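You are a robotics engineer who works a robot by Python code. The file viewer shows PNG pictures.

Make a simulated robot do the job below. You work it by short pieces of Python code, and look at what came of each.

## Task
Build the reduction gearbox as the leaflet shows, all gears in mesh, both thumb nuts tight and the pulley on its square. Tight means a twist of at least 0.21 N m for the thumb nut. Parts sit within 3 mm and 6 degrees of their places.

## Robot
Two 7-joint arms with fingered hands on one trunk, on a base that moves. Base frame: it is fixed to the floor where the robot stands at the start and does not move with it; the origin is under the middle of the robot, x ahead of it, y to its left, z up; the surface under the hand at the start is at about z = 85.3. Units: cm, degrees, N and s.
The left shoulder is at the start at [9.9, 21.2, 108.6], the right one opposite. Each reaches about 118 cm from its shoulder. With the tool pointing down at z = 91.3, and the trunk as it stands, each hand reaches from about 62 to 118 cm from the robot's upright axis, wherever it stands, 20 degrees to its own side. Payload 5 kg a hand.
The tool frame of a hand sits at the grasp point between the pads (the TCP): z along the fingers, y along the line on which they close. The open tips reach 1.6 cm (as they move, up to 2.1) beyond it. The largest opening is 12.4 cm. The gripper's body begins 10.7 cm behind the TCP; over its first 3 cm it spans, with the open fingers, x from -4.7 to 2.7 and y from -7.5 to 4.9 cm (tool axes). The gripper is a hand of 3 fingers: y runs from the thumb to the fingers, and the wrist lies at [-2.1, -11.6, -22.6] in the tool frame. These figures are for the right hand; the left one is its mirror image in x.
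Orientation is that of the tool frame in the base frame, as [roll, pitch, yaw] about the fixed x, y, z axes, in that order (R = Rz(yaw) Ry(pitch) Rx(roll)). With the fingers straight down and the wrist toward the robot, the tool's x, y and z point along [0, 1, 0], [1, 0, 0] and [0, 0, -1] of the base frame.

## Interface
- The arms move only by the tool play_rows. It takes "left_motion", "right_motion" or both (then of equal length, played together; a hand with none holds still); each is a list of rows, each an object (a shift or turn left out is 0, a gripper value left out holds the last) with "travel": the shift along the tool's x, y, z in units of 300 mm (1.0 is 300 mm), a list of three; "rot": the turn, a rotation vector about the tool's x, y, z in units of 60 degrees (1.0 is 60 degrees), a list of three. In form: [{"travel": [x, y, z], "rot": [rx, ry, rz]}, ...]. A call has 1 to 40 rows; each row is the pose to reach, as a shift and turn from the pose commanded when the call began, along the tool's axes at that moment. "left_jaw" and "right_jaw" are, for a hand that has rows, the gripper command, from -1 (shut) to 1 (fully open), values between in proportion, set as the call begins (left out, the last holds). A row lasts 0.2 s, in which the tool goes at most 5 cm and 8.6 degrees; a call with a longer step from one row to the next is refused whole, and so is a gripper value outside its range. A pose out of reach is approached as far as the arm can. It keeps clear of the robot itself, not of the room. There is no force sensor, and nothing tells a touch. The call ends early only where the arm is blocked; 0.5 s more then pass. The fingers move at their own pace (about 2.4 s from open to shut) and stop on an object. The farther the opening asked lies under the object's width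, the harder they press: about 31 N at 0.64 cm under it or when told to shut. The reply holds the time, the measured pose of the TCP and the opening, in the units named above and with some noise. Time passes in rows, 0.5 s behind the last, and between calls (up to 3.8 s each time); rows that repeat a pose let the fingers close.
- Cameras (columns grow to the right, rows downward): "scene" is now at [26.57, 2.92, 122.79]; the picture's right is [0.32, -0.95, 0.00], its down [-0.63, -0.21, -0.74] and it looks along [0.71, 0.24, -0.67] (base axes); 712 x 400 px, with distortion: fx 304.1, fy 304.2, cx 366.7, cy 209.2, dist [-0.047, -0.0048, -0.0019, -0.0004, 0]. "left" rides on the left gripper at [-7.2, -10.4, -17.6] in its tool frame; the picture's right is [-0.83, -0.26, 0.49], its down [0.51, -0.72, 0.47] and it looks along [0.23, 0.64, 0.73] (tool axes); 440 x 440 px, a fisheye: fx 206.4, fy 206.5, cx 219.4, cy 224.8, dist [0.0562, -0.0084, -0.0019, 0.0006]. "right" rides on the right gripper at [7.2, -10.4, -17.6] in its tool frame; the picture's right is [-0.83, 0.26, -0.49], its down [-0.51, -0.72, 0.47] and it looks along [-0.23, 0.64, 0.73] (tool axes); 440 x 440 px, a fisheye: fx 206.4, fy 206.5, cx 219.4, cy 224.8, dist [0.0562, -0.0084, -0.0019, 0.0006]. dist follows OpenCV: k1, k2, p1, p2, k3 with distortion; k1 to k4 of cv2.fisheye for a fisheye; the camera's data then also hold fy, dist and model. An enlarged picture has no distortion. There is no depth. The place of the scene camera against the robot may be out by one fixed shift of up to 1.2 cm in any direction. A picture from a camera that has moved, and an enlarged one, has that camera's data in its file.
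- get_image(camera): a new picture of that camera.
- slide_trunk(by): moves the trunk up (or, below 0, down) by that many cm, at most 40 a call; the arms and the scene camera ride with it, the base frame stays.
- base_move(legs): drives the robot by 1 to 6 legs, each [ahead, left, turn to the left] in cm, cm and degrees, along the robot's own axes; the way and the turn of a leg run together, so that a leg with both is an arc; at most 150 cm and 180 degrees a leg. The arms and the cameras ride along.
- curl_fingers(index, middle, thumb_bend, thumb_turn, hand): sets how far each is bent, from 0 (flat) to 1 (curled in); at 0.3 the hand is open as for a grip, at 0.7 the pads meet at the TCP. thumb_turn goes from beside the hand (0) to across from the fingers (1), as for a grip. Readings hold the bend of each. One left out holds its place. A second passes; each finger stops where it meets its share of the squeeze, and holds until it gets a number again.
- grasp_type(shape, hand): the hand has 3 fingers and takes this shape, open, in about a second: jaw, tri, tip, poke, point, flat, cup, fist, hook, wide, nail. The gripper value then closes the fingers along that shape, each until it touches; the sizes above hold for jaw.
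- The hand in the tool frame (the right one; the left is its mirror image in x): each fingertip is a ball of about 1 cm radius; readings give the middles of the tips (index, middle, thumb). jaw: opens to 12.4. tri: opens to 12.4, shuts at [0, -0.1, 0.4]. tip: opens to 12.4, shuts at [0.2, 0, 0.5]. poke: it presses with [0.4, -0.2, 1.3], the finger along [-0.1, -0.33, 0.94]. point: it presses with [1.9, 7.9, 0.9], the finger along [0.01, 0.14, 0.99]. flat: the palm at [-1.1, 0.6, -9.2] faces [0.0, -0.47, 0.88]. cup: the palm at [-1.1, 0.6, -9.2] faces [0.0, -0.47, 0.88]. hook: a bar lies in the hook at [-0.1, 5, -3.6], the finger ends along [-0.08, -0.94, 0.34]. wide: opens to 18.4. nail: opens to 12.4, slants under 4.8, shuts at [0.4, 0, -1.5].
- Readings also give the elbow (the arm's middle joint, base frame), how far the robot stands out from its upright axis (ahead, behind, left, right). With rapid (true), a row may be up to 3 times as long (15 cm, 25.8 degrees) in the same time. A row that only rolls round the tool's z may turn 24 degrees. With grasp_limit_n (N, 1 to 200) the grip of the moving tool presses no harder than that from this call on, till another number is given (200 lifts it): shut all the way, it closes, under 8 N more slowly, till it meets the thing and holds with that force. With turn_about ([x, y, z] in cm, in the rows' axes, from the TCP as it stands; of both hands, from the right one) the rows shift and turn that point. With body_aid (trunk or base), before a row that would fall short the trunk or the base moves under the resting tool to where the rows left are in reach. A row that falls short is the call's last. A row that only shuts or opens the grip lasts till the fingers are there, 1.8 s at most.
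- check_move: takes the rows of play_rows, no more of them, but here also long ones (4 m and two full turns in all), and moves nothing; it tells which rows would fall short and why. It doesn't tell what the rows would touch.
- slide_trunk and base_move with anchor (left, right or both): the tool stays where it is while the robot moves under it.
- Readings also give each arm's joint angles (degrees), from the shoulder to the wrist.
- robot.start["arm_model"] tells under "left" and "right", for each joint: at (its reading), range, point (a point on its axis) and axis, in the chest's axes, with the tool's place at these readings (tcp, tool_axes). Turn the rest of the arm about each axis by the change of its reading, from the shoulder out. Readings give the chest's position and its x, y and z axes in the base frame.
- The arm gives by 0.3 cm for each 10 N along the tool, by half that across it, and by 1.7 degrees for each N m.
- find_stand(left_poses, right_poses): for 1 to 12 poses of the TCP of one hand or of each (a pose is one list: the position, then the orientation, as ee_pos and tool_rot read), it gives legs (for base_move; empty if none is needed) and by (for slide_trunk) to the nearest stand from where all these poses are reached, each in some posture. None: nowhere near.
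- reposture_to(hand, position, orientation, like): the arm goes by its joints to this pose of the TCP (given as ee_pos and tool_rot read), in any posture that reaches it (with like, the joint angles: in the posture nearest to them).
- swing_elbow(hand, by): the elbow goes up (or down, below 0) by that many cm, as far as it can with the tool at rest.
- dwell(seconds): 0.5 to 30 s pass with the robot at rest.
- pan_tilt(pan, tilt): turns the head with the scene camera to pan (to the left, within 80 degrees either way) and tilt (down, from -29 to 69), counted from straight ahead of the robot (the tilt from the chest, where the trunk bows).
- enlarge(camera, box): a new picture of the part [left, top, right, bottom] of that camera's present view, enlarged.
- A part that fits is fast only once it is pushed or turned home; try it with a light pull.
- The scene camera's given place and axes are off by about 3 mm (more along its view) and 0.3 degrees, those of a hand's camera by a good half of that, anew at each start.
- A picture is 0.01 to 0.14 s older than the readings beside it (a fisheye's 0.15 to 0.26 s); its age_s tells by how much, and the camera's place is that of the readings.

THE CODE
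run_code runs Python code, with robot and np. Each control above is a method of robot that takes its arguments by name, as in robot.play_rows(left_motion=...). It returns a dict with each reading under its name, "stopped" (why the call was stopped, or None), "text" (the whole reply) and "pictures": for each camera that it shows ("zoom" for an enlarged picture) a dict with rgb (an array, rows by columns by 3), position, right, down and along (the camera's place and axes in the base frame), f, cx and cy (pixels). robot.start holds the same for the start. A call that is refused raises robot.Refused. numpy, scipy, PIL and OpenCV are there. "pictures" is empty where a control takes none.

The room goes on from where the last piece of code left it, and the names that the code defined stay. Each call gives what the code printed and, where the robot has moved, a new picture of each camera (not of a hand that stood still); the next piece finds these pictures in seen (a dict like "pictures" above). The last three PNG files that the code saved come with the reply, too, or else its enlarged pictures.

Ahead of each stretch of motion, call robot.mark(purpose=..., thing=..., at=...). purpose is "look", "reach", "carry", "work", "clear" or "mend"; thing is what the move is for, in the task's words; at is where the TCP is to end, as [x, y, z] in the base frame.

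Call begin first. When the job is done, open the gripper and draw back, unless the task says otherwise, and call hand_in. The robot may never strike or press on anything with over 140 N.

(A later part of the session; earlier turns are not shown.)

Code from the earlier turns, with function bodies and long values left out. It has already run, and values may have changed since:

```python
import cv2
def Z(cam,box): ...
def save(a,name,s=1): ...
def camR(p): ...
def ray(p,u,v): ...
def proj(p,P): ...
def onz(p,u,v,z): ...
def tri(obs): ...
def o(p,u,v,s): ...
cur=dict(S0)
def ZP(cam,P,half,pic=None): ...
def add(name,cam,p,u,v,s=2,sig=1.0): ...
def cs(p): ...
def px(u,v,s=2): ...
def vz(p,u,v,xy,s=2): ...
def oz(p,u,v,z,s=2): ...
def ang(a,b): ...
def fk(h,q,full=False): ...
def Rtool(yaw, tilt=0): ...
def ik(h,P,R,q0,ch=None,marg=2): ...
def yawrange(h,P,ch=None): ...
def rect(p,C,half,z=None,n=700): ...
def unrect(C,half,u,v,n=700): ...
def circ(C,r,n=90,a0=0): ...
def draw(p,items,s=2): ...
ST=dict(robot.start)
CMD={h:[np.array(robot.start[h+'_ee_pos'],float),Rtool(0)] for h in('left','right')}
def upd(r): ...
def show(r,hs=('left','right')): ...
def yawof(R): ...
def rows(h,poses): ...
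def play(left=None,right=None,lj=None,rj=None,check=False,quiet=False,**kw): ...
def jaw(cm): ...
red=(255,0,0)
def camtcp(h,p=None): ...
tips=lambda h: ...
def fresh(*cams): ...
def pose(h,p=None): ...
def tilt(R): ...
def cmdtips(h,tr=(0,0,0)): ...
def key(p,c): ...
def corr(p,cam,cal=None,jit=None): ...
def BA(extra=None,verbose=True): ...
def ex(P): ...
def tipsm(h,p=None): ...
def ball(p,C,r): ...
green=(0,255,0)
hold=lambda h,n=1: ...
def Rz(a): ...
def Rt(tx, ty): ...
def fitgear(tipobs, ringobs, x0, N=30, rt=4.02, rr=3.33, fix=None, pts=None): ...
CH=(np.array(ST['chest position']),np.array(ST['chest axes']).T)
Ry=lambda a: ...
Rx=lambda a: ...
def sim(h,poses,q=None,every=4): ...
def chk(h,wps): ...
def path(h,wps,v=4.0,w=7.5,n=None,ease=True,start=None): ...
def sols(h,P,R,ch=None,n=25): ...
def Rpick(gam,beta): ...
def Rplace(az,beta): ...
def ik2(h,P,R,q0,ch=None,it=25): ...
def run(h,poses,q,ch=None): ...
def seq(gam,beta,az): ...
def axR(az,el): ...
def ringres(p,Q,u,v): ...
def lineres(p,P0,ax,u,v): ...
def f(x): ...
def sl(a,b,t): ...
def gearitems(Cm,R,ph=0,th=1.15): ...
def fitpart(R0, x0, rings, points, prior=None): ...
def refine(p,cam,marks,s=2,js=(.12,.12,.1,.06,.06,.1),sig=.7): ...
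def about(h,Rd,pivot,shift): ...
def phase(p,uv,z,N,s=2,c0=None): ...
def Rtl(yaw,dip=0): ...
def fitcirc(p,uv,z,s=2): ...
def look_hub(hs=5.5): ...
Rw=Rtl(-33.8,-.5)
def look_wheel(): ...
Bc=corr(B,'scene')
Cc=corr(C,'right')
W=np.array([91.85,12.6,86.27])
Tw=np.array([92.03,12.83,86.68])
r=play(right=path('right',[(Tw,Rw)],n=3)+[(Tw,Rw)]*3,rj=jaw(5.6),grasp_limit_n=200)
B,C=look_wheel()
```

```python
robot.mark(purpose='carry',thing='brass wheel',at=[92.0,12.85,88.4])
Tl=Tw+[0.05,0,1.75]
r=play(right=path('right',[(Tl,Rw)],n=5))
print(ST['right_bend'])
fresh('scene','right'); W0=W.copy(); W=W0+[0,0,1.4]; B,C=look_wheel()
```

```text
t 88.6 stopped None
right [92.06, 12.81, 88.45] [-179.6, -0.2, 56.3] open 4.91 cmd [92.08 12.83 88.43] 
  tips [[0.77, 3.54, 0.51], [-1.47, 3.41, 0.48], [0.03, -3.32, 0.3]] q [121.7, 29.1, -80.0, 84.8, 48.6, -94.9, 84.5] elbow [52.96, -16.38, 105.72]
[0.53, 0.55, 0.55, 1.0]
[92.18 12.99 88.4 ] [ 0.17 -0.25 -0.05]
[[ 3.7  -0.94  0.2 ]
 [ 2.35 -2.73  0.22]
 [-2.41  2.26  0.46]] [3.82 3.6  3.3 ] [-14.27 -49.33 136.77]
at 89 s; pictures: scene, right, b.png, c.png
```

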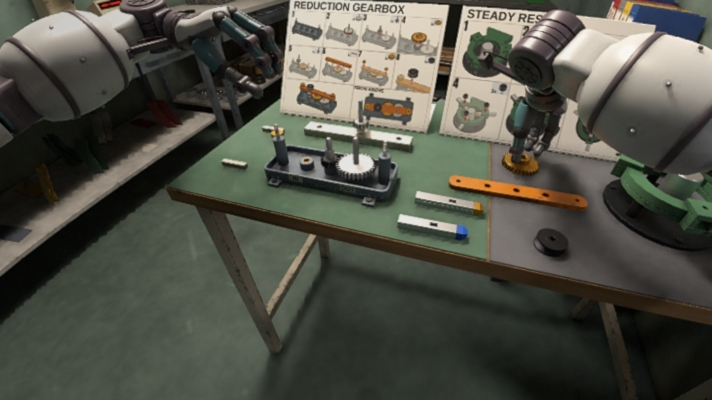

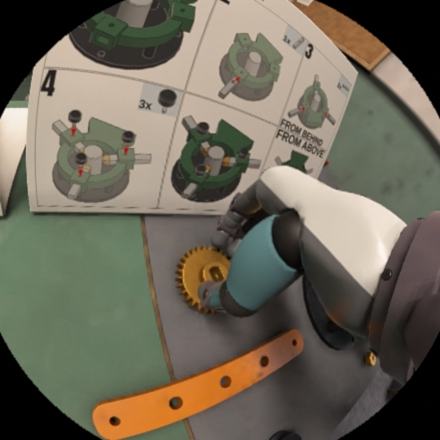

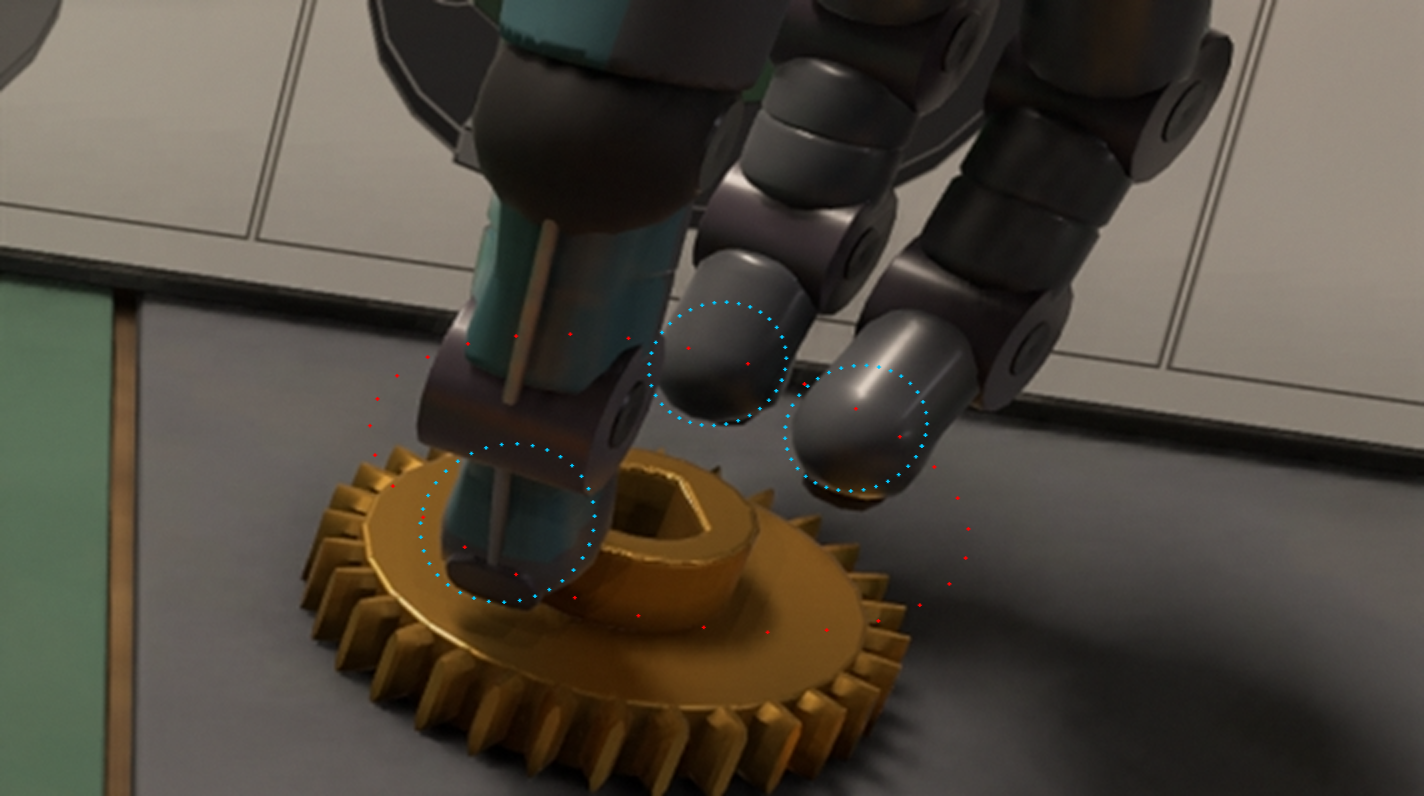

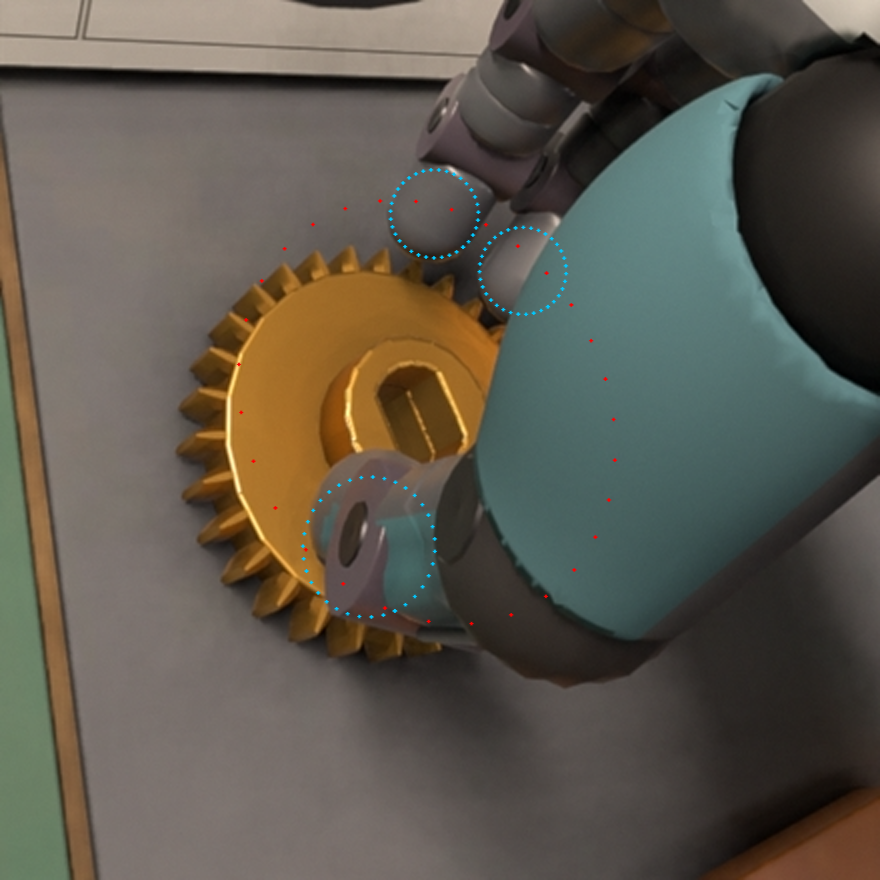

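```python
Bc=corr(B,'scene'); Cc=corr(C,'right')
print(fitcirc(Cc,[(346,410),(352,378),(375,347),(410,338),(445,347),(472,378),(350,440)],87.75))
print(fitcirc(Cc,[(228,430),(235,365),(270,305),(330,275),(390,272),(440,293),(240,490),(275,550),(305,580)],86.52))
print(fitcirc(Bc,[(368,520),(385,585),(450,645),(540,685),(640,706),(740,706),(820,683),(860,640),(850,585)],86.52))
print(fitcirc(Bc,[(757,515),(745,545),(700,562),(650,562),(615,552),(690,462),(740,485)],87.75))
W=np.array([91.2,13.3,86.27])
Z1=ZP('scene',W+[0,0,1],5); Z2=ZP('right',W+[0,0,1],4)
save(Z1['rgb'],'a.png',2); save(Z2['rgb'],'b.png',2)
print(pose('right'))
```

```text
(array([91.52, 13.06,  1.52]), array([-0.01, -0.03,  0.  , -0.  ,  0.05, -0.03,  0.03]))
(array([91.61, 13.02,  3.32]), array([-0.02,  0.01,  0.03, -0.03,  0.02, -0.  , -0.  , -0.  ,  0.01]))
(array([91.24, 12.91,  3.36]), array([-0.03, -0.04,  0.05,  0.05,  0.  , -0.05, -0.05,  0.  ,  0.05]))
(array([91.33, 12.91,  1.61]), array([-0.02, -0.04,  0.  ,  0.05, -0.03, -0.04,  0.08]))
(array([92.18, 12.99, 88.4 ]), array([[ 0.56,  0.83, -0.  ],
       [ 0.83, -0.56,  0.01],
       [ 0.  , -0.01, -1.  ]]))
at 89 s; pictures: a.png, b.png
```

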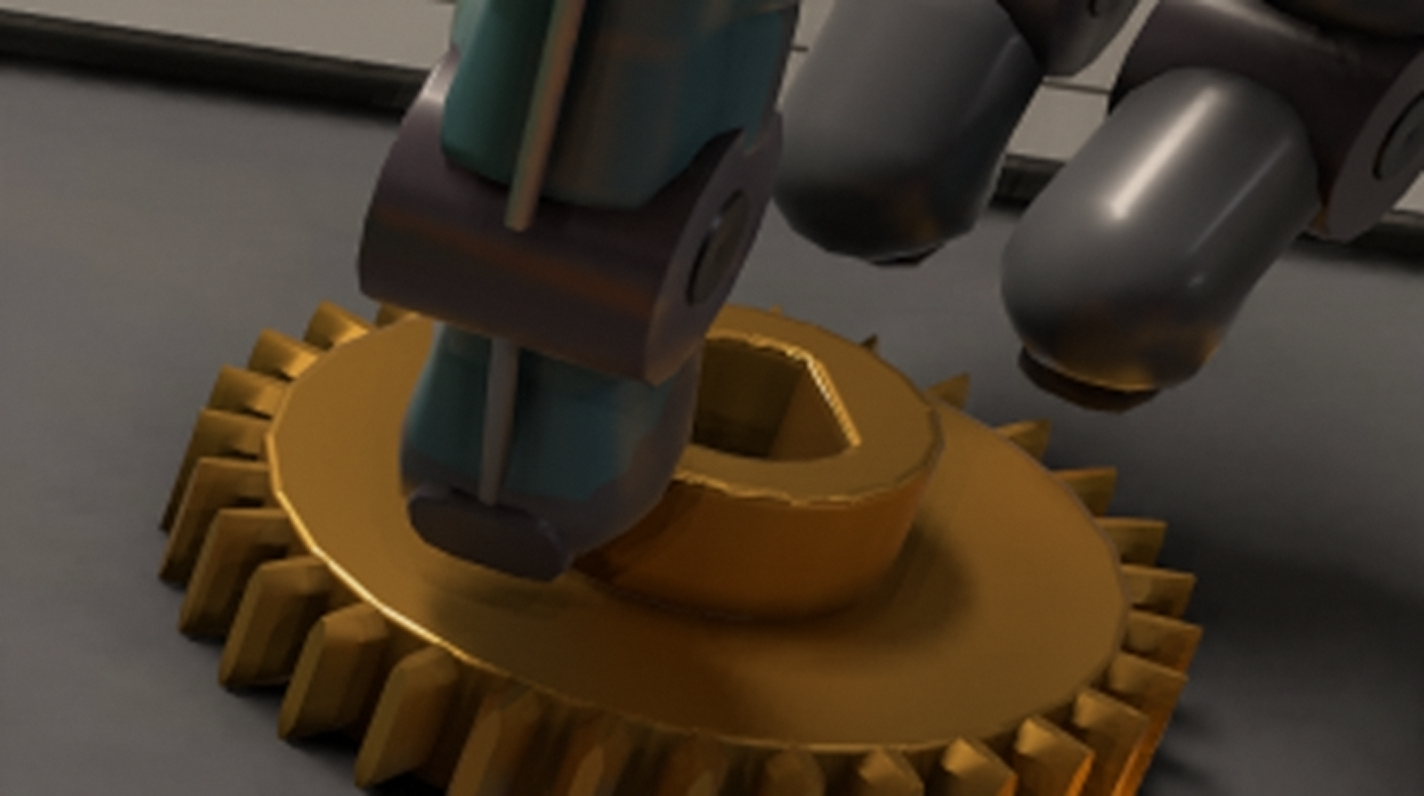

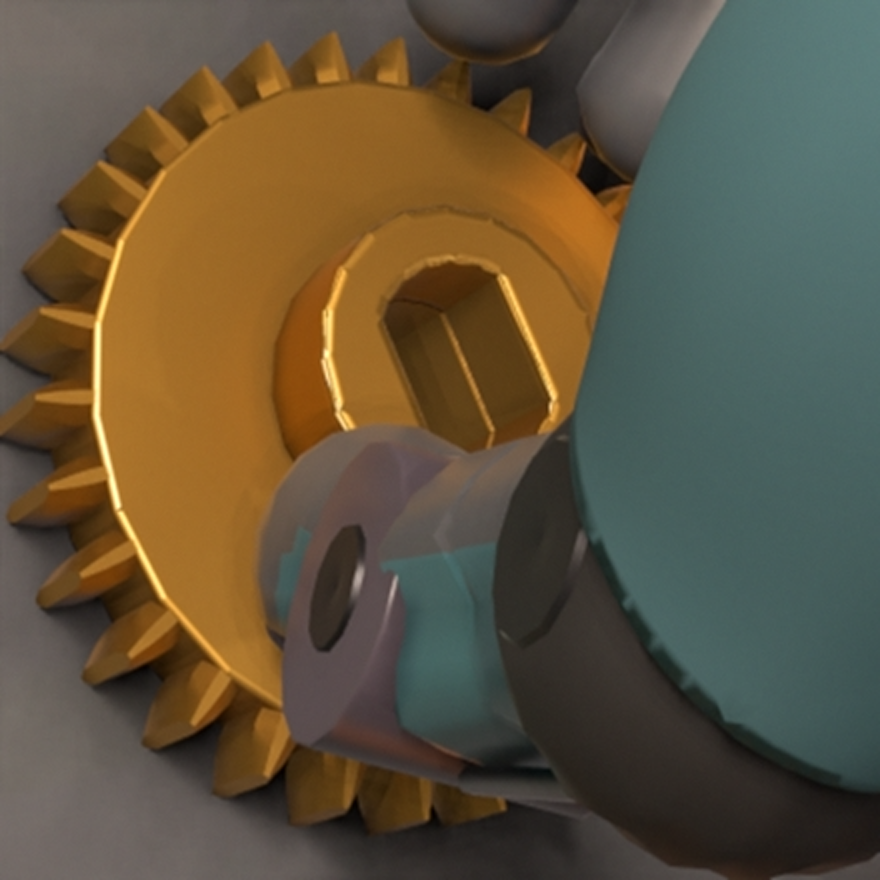

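```python
W=np.array([91.42,12.93,86.27])
Rw=Rtl(-33.8,1.0); Tw=np.array([91.48,13.10,88.0])
robot.mark(purpose='mend',thing='brass wheel',at=Tw.tolist())
r=play(right=path('right',[(Tw+[0,0,.4],Rw)],n=3)+[(Tw+[0,0,.15],Rw),(Tw,Rw)],rj=jaw(3.7))
fresh('scene','right')
def look_hub2():
    p,R=pose('right'); print('cam pose',p)
    B=ZP('scene',W+[0,0,1],6); C=ZP('right',W+[0,0,1],4.5)
    for q,cn,n in((B,'scene','b'),(C,'right','c')):
        q=corr(q,cn); save(draw(q,[(W+circ([0,0,1.48],1.57,24,0),red),(W+circ([0,0,.25],3.38,36,0),green)]+[(ball(q,t,rr),(0,200,255)) for t,rr in zip(tipsm('right'),(.9,.9,1.0))]),n+'.png')
    d=tipsm('right')-W; print(d,np.hypot(d[:,0],d[:,1]),np.degrees(np.arctan2(d[:,1],d[:,0])))
    return B,C
B,C=look_hub2()
```

```text
t 90.0 stopped None
right [91.57, 13.0, 88.19] [179.2, -0.2, 56.3] open 3.53 cmd [91.48 13.1  88.  ] 
  tips [[0.84, 2.81, 0.44], [-1.66, 2.72, 0.43], [-0.04, -2.83, 0.4]] q [121.3, 29.5, -80.3, 86.7, 47.2, -95.4, 85.9] elbow [53.18, -16.79, 105.56]
cam pose [91.43 13.27 88.18]
[[ 2.82 -0.53  1.52]
 [ 1.35 -2.56  1.51]
 [-2.36  1.87  1.47]] [2.87 2.89 3.02] [-10.57 -62.08 141.6 ]
at 90 s; pictures: scene, right, b.png, c.png
```

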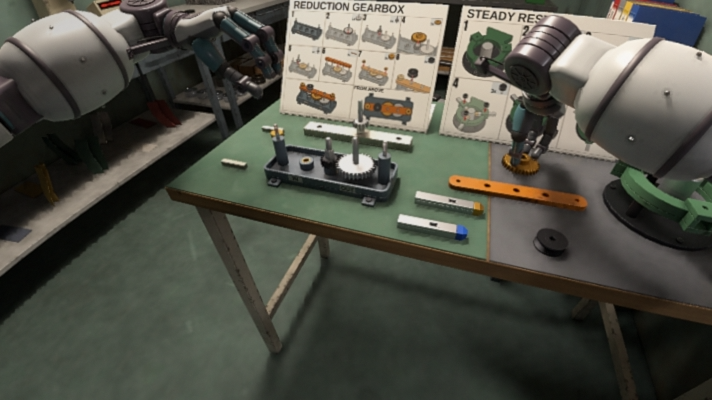

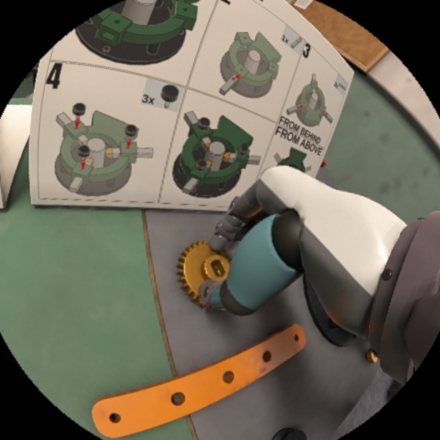

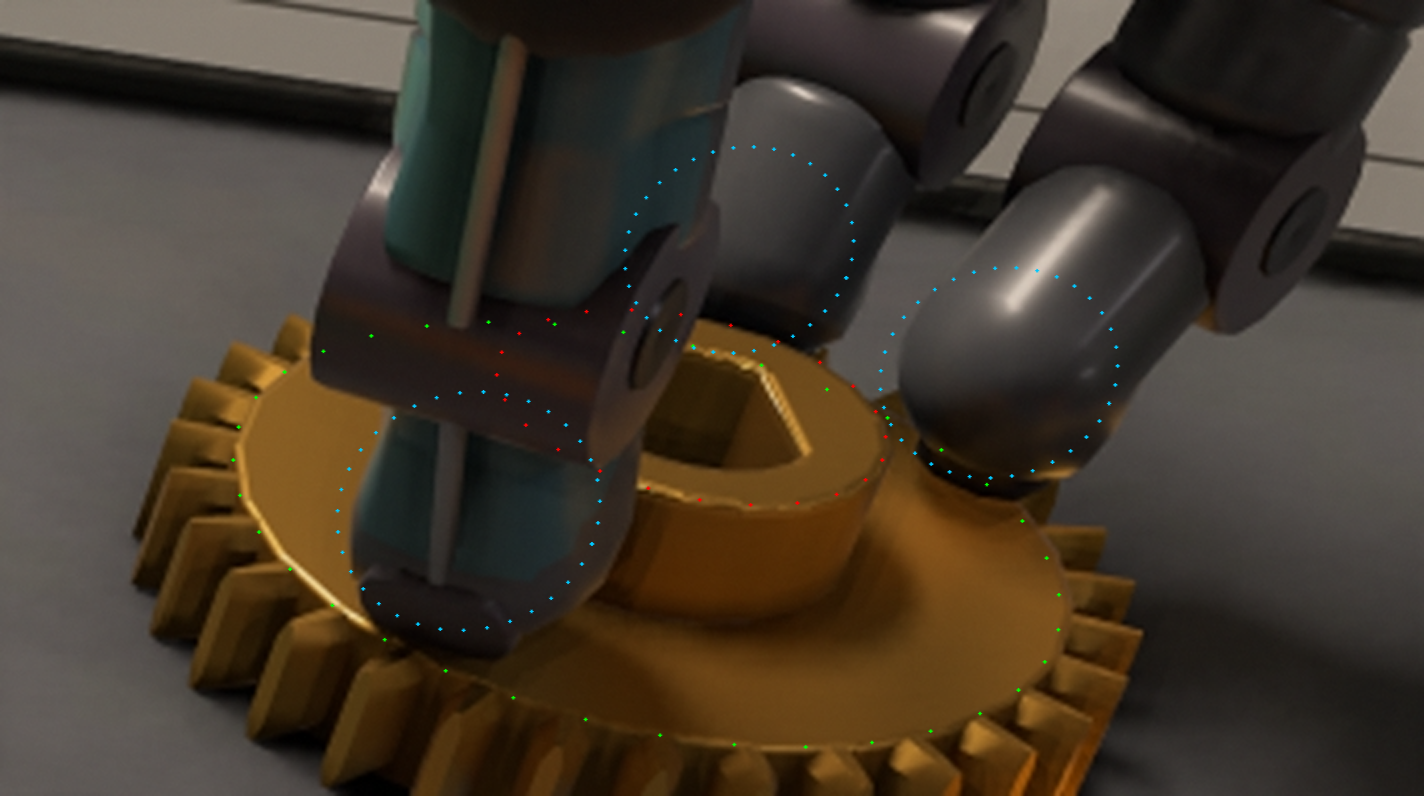

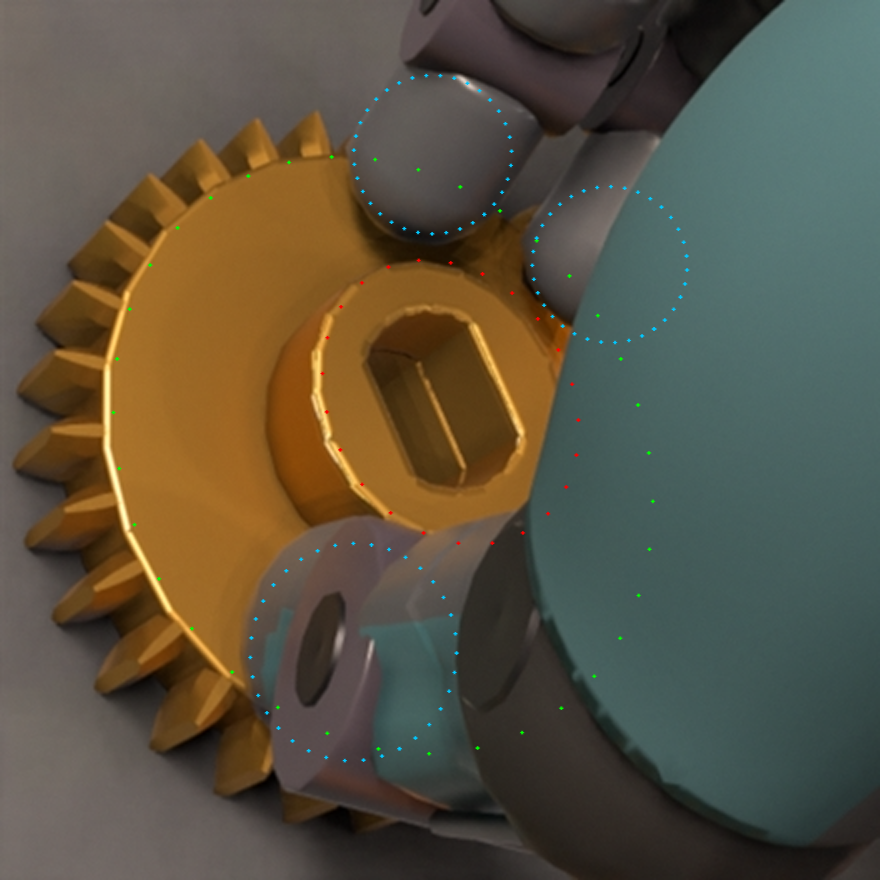

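```python
r=play(right=hold('right',2),rj=jaw(1.85))
print(ST['right_bend'])
fresh('scene','right'); B,C=look_hub2()
```

```text
t 91.5 stopped None
right [91.45, 13.26, 88.24] [179.3, -0.2, 56.3] open 2.32 cmd [91.48 13.1  88.  ] 
  tips [[1.01, 2.06, 0.54], [-1.6, 2.13, 0.37], [-0.05, -2.14, 0.33]] q [121.3, 29.5, -80.3, 86.8, 47.3, -95.4, 85.9] elbow [53.18, -16.79, 105.56]
[0.63, 0.63, 0.63, 1.0]
cam pose [91.5  13.27 88.2 ]
[[ 2.36  0.04  1.43]
 [ 0.97 -2.17  1.59]
 [-1.72  1.48  1.57]] [2.36 2.38 2.27] [  0.89 -65.91 139.34]
at 92 s; pictures: scene, right, b.png, c.png
```

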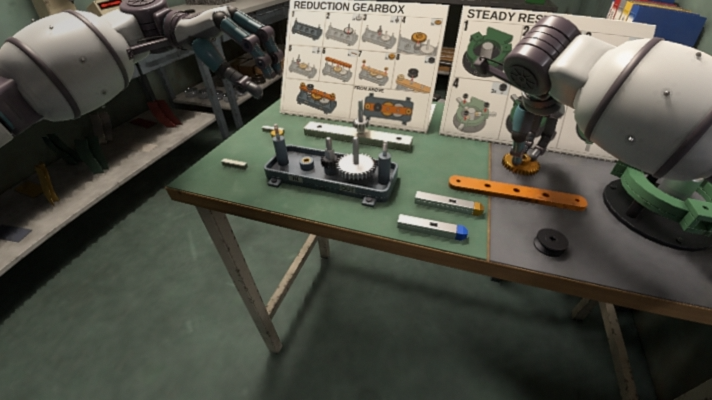

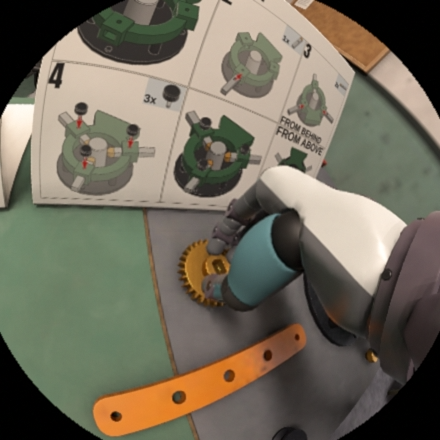

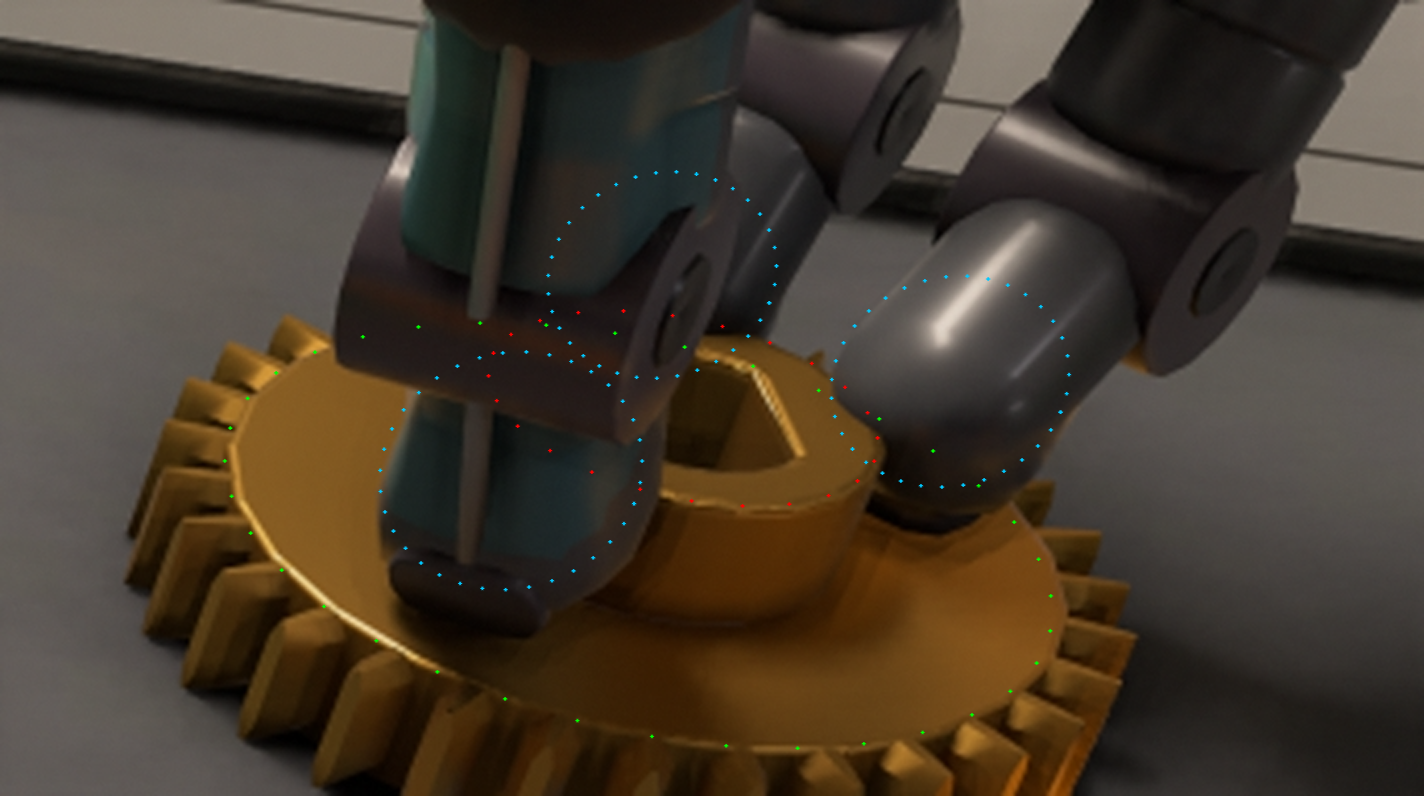

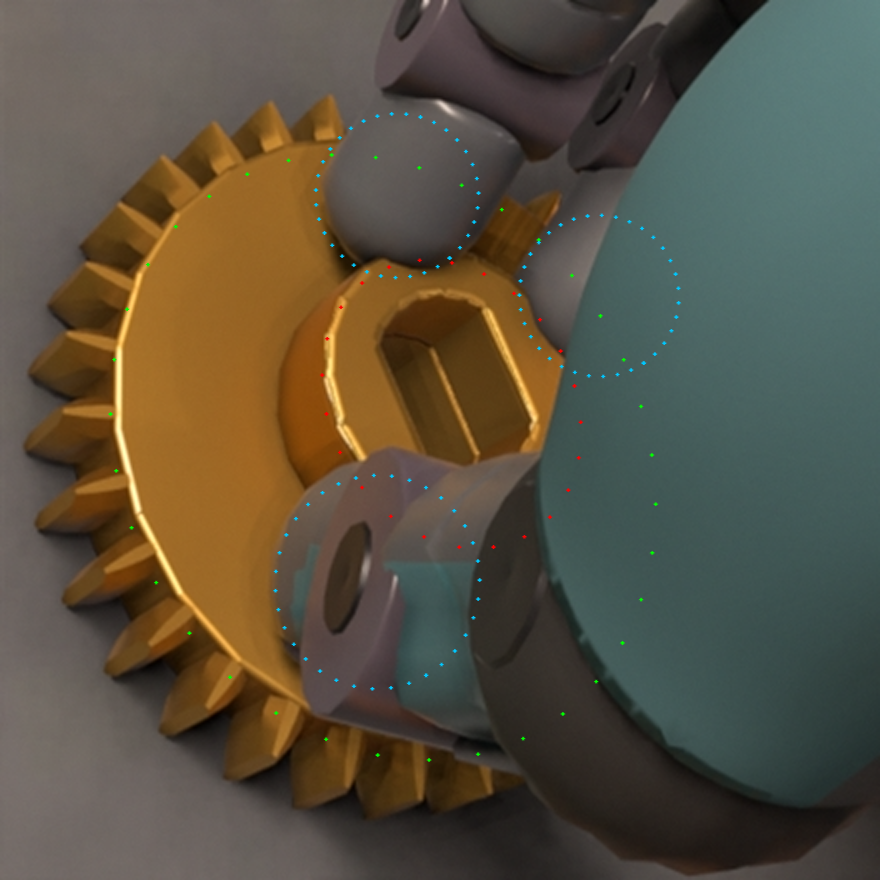

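```python
Tl=Tw+[0,0,1.95]
robot.mark(purpose='carry',thing='brass wheel',at=Tl.tolist())
r=play(right=path('right',[(Tl,Rw)],n=5))
print(ST['right_bend'])
fresh('scene','right'); W0=W.copy(); W=W0+[0,0,1.6]; B,C=look_hub2()
```

```text
t 93.0 stopped None
right [91.48, 13.1, 89.83] [179.1, -0.2, 56.3] open 1.78 cmd [91.48 13.1  89.95] 
  tips [[0.74, 1.6, 0.39], [-1.53, 1.76, 0.49], [0.14, -1.46, 0.26]] q [122.1, 29.4, -79.4, 86.7, 47.7, -96.5, 85.1] elbow [53.07, -16.71, 105.96]
[0.67, 0.65, 0.65, 1.0]
cam pose [91.5  13.11 89.9 ]
[[ 1.83 -0.1   1.67]
 [ 0.71 -2.08  1.56]
 [-1.05  1.1   1.74]] [1.83 2.19 1.52] [ -3.07 -71.19 133.65]
at 93 s; pictures: scene, right, b.png, c.png
```

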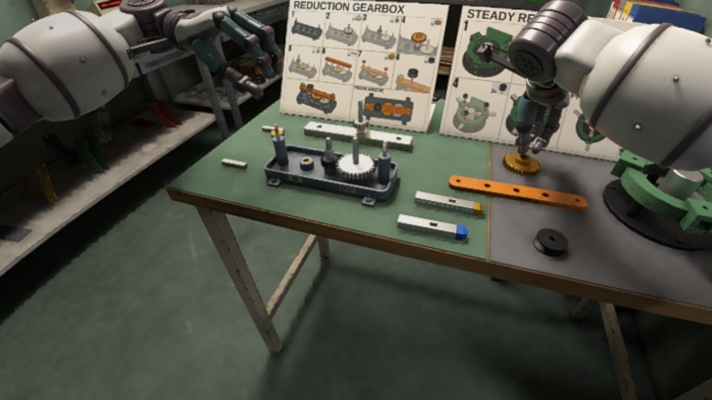

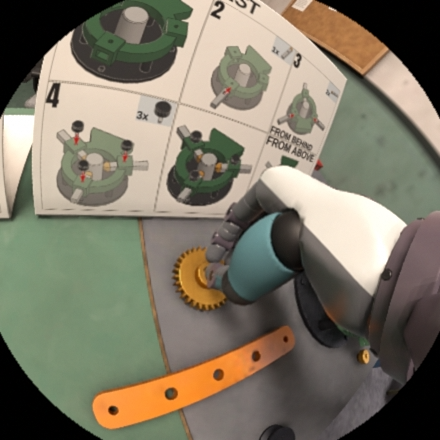

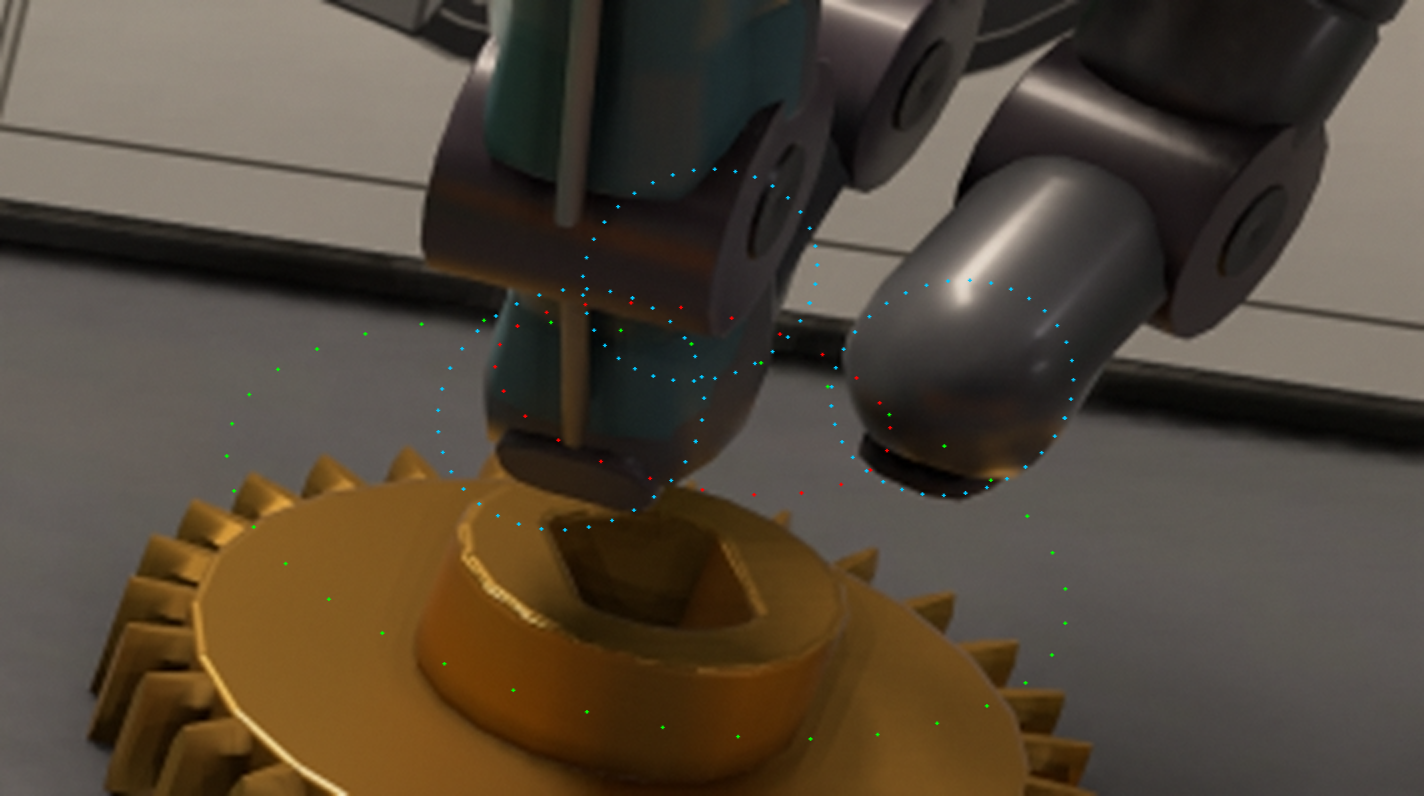

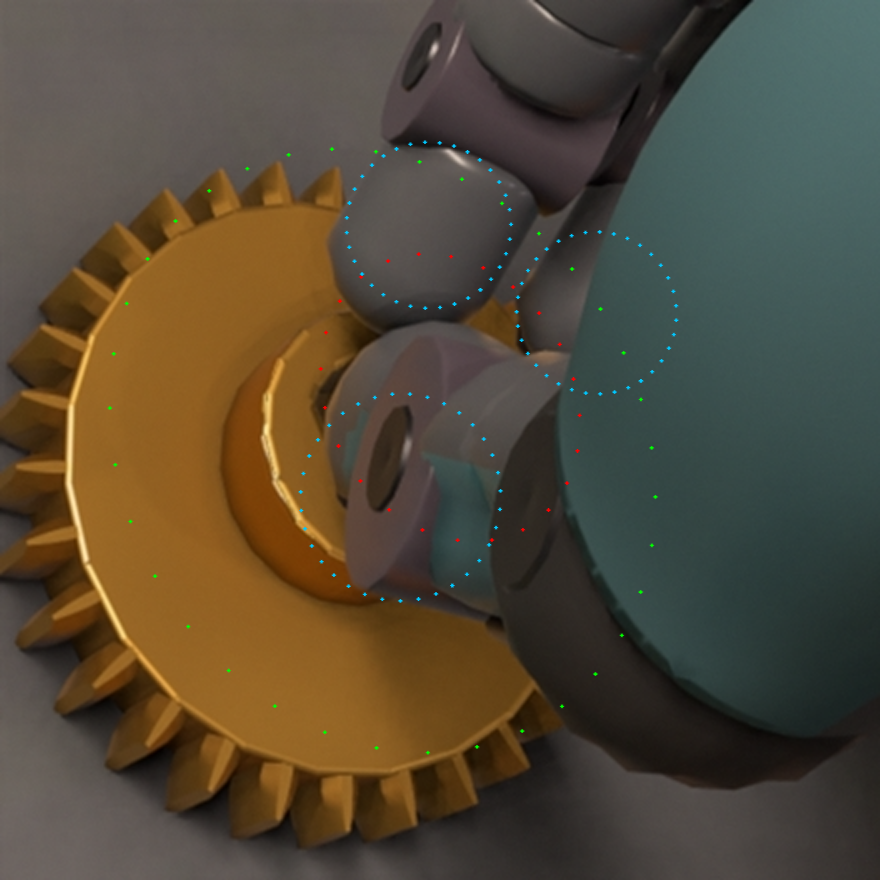

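```python
def topmap(pics,x0,x1,y0,y1,z,s=12):
    xs=np.arange(x1,x0,-1/s); ys=np.arange(y1,y0,-1/s)
    X,Y=np.meshgrid(xs,ys,indexing='ij'); P=np.stack([X.ravel(),Y.ravel(),np.full(X.size,z)],1)
    out=np.zeros(X.shape+(3,),np.uint8)
    for p in pics:
        uv=proj(p,P).reshape(X.shape+(2,)).astype(np.float32); H,Wd=p['rgb'].shape[:2]
        m=(uv[...,0]>=0)&(uv[...,0]<Wd-1)&(uv[...,1]>=0)&(uv[...,1]<H-1)
        im=cv2.remap(p['rgb'],uv[...,0],uv[...,1],cv2.INTER_CUBIC); out[m]=im[m]
    for x in range(int(np.ceil(x0/5)*5),int(x1)+1,5):
        v=int((x1-x)*s); out[min(v,out.shape[0]-1),::4]=(255,255,0); cv2.putText(out,str(x),(2,v-2),0,.45,(255,255,0),1)
    for y in range(int(np.ceil(y0/5)*5),int(y1)+1,5):
        u=int((y1-y)*s); out[::4,min(u,out.shape[1]-1)]=(255,255,0); cv2.putText(out,str(y),(u+2,12),0,.45,(255,255,0),1)
    return out
fresh('scene','right','left')
zs=[corr(ZP('scene',c,h),'scene') for c,h in (([78,2,85.3],22),([78,55,85.3],22),([76,26,85.3],20))]
save(topmap([corr(cur['scene'],'scene')]+zs,55,102,-25,85,85.3,13),'a.png')
save(topmap([corr(cur['right'],'right')],55,102,-15,60,85.3,14),'b.png')
save(topmap([corr(cur['left'],'left')],55,102,15,85,85.3,14),'c.png')
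```

```text
at 93 s; pictures: a.png, b.png, c.png
```

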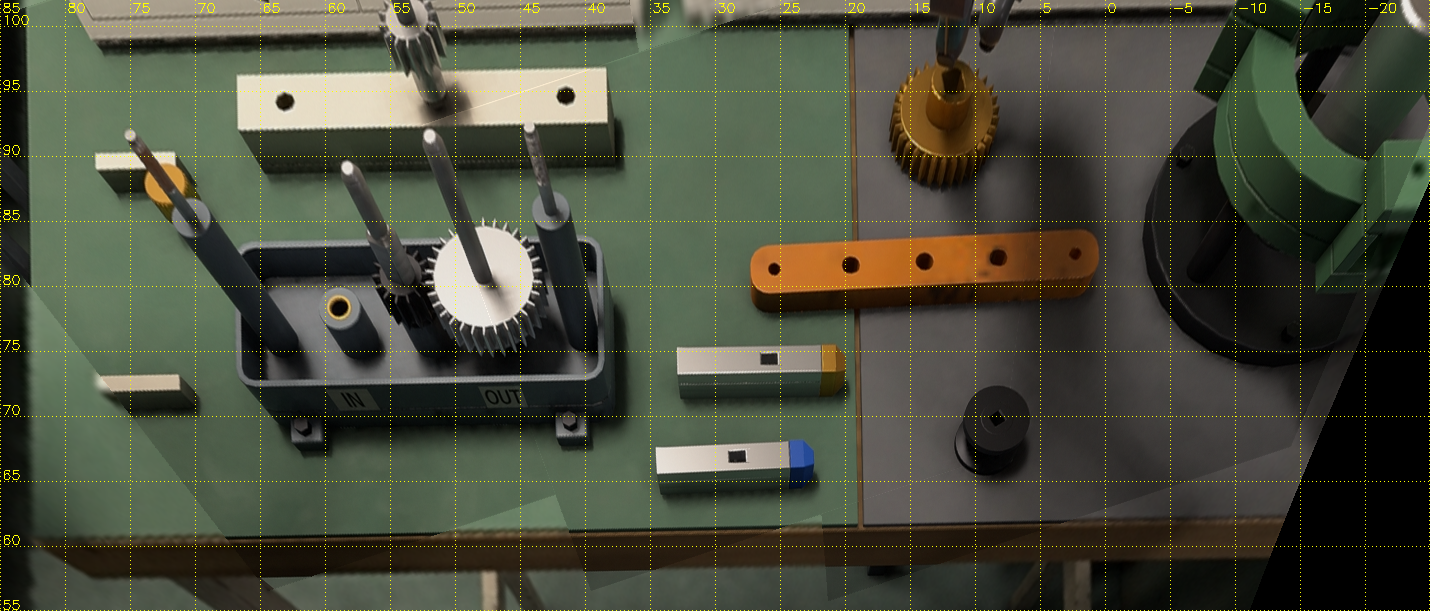

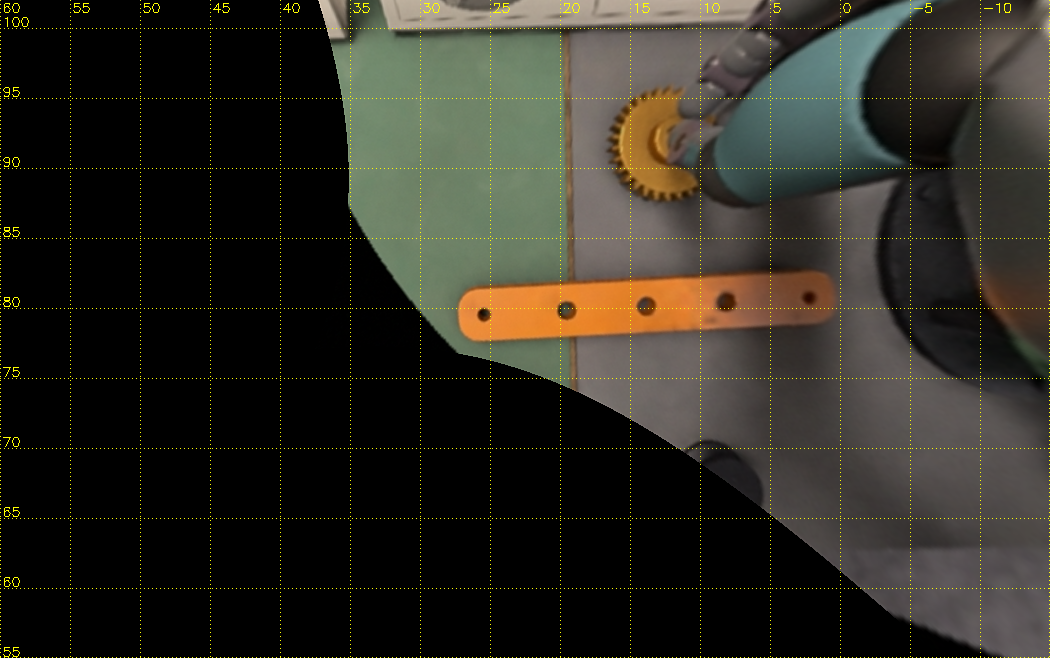

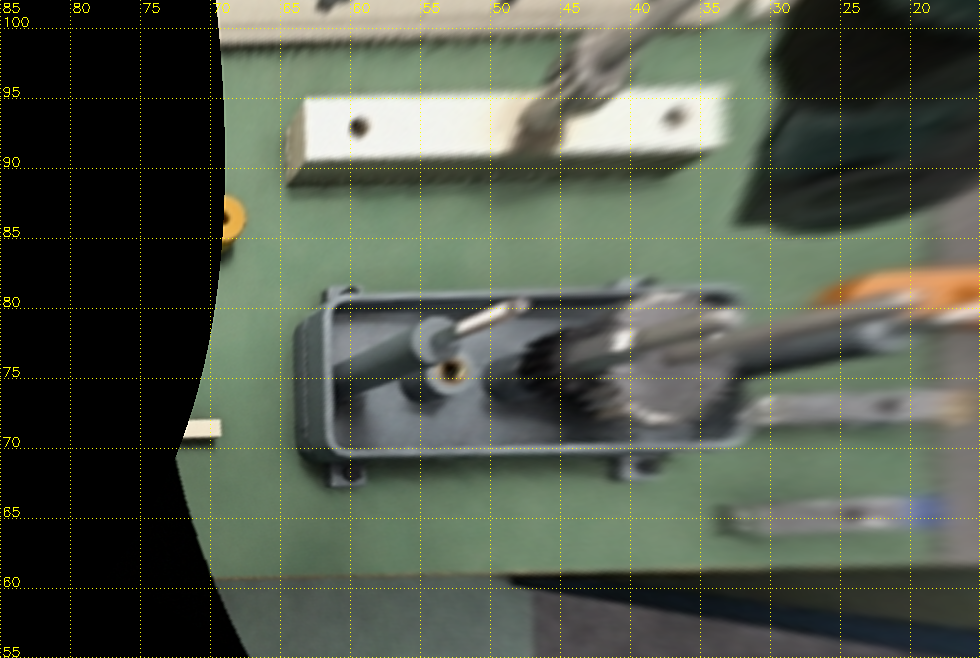

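```python
print(CH, ST['chest position'], ST['chest axes'])
def RF(psi,p,roll=0): return Rz(psi)@Ry(-(90-p))@Rtool(0)@Rz(roll)
print(RF(0,0))
def simpath(h,wps,q0=None,start=None,verbose=True):
    q=np.array(q0 if q0 is not None else ST[h+'_joint angles'],float); s=start or CMD[h]
    for P,R in wps:
        worst=0
        for p_,R_ in path(h,[(P,R)],start=s,ease=False):
            q,e=ik(h,p_,R_,q); worst=max(worst,e)
        s=[np.array(P,float),R]; PP=fk(h,q,True)[2]
        if verbose: print(np.round(P,1),'err',round(worst,2),'q',np.round(q),'elbow',np.round(CH[0]+CH[1]@PP[3]),'wrist',np.round(CH[0]+CH[1]@PP[5]))
    return q
for psi in (0,25,45):
    print('psi',psi)
    simpath('right',[([63,1,88.3],Rtool(0)),([57,0,93],RF(psi/2,55)),([55,-1,87],RF(psi,15)),([59.5,1,86],RF(psi,10)),([59.5,1,96],RF(psi,20)),([70,36,102],RF(80,40))])
```

```text
(array([  8.33,  25.22, 109.9 ]), array([[ 0.81,  0.  ,  0.59],
       [-0.  ,  1.  , -0.  ],
       [-0.59, -0.  ,  0.81]])) [8.24, 25.13, 109.67] [[0.807, -0.0024, -0.5906], [0.0029, 1.0, -0.0001], [0.5906, -0.0017, 0.807]]
[[ 0.  0.  1.]
 [ 1. -0. -0.]
 [ 0.  1. -0.]]
psi 0
[63.   1.  88.3] err 0.0 q [116.  69. -76. 135.  57. -80.  66.] elbow [ 30. -40. 106.] wrist [ 51.  -1. 111.]
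[57  0 93] err 10.05 q [ 139.   84. -107.  142.   26.  -52.   78.] elbow [ 18. -43. 110.] wrist [ 45.  -8. 107.]
[55 -1 87] err 10.93 q [  97.   76. -116.  142.  -78.  -90.  117.] elbow [ 22. -42. 100.] wrist [31. -4. 80.]
[59.5  1.  86. ] err 0.0 q [  98.   70. -114.  138.  -76.  -92.  115.] elbow [ 26. -40.  98.] wrist [35. -1. 79.]
[59.5  1.  96. ] err 6.16 q [ 115.   75. -117.  142.  -62.  -82.  116.] elbow [ 24. -41. 104.] wrist [39. -3. 87.]
[ 70  36 102] err 5.8 q [107.  42. -67. 111. -55.  23. 137.] elbow [ 46. -26.  98.] wrist [ 68.  11. 108.]
psi 25
[63.   1.  88.3] err 0.0 q [116.  69. -76. 135.  57. -80.  66.] elbow [ 30. -40. 106.] wrist [ 51.  -1. 111.]
[57  0 93] err 7.31 q [ 144.   92. -114.  142.   29.  -34.   66.] elbow [ 11. -44. 108.] wrist [ 43. -13. 105.]
[55 -1 87] err 7.11 q [ 107.   90. -120.  138.  -94.  -62.  146.] elbow [ 12. -44. 106.] wrist [ 33. -13.  82.]
[59.5  1.  86. ] err 0.0 q [ 107.   80. -119.  132.  -93.  -69.  145.] elbow [ 20. -43. 103.] wrist [ 38. -11.  79.]
[59.5  1.  96. ] err 1.05 q [ 118.   92. -111.  142.  -75.  -45.  141.] elbow [ 11. -44. 107.] wrist [ 39. -12.  92.]
[ 70  36 102] err 0.55 q [102.  40. -60. 111. -63.  27. 142.] elbow [ 46. -25.  95.] wrist [ 68.  11. 108.]
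psi 45
[63.   1.  88.3] err 0.0 q [116.  69. -76. 135.  57. -80.  66.] elbow [ 30. -40. 106.] wrist [ 51.  -1. 111.]
[57  0 93] err 4.64 q [ 150.   96. -119.  142.   39.  -25.   51.] elbow [  9. -44. 106.] wrist [ 42. -14. 105.]
[55 -1 87] err 3.84 q [ 139.   92. -145.  129.   60.   53.    0.] elbow [ 11. -44. 106.] wrist [ 39. -20.  82.]
[59.5  1.  86. ] err 0.01 q [ 135.   79. -145.  123.   70.   66.   -7.] elbow [ 21. -43. 107.] wrist [ 44. -18.  79.]
[59.5  1.  96. ] err 0.01 q [ 150.   95. -137.  133.   66.   33.    6.] elbow [  9. -44. 106.] wrist [ 43. -18.  93.]
[ 70  36 102] err 0.0 q [ 157.   35. -132.  111.   69.   31.   33.] elbow [ 46. -22. 128.] wrist [ 68.  11. 108.]
at 93 s; pictures: none, as the robot has not moved
```

```python
Bm=np.array([80.24,14.36,86.46]); Rb=Rtl(2.8,0.5)
Tb=np.array([80.24,14.45,86.95])
robot.mark(purpose='mend',thing='bridge',at=Tb.tolist())
r=play(right=path('right',[([89.5,13.3,91.0],Rtl(-27,.8)),([81.2,14.35,90.6],Rtl(1,.5)),(Tb+[0,0,1.8],Rb),(Tb,Rb)],v=[2.5,3.5,2,1.0]),rj=jaw(4.9))
fresh('scene','right')
def barpts(C,a,z=None):
    u=np.array([np.cos(np.radians(a)),np.sin(np.radians(a)),0]); n=np.array([-u[1],u[0],0]); C=np.array(C,float)
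    e=np.array([C+t*u+s*1.75*n for t in np.arange(-12,12.1,1) for s in(-1,1)])
    h=np.concatenate([C+t*u+circ([0,0,0],rr,10,0) for t,rr in((-11.18,.45),(-5.5,.65),(0,.65),(5.5,.65),(11.18,.45))])
    return [(e,green),(h,red)]
def look_bar(C,a,hb=7,hc=6):
    p,R=pose('right'); print('cam pose',p)
    B=ZP('scene',C,hb); Cq=ZP('right',C,hc)
    for q,cn,n in((B,'scene','b'),(Cq,'right','c')):
        q=corr(q,cn); save(draw(q,barpts(C,a)+[(ball(q,t,rr),(0,200,255)) for t,rr in zip(tipsm('right'),(.9,.9,1.0))]),n+'.png')
    print(tipsm('right')-C); return B,Cq
B,C=look_bar(Bm,92.8)
```

```text
t 95.3 stopped None
right [80.08, 14.7, 86.93] [179.6, -0.2, 92.7] open 4.76 cmd [80.24 14.45 86.95] 
  tips [[0.84, 3.36, 0.48], [-1.61, 3.36, 0.47], [0.01, -3.55, 0.34]] q [118.3, 43.4, -78.8, 109.3, 53.3, -79.4, 63.4] elbow [46.6, -26.7, 104.07]
cam pose [80.04 14.59 87.07]
[[ 3.12  1.22  0.17]
 [ 3.23 -1.22  0.17]
 [-3.75  0.08  0.24]]
at 95 s; pictures: scene, right, b.png, c.png
```

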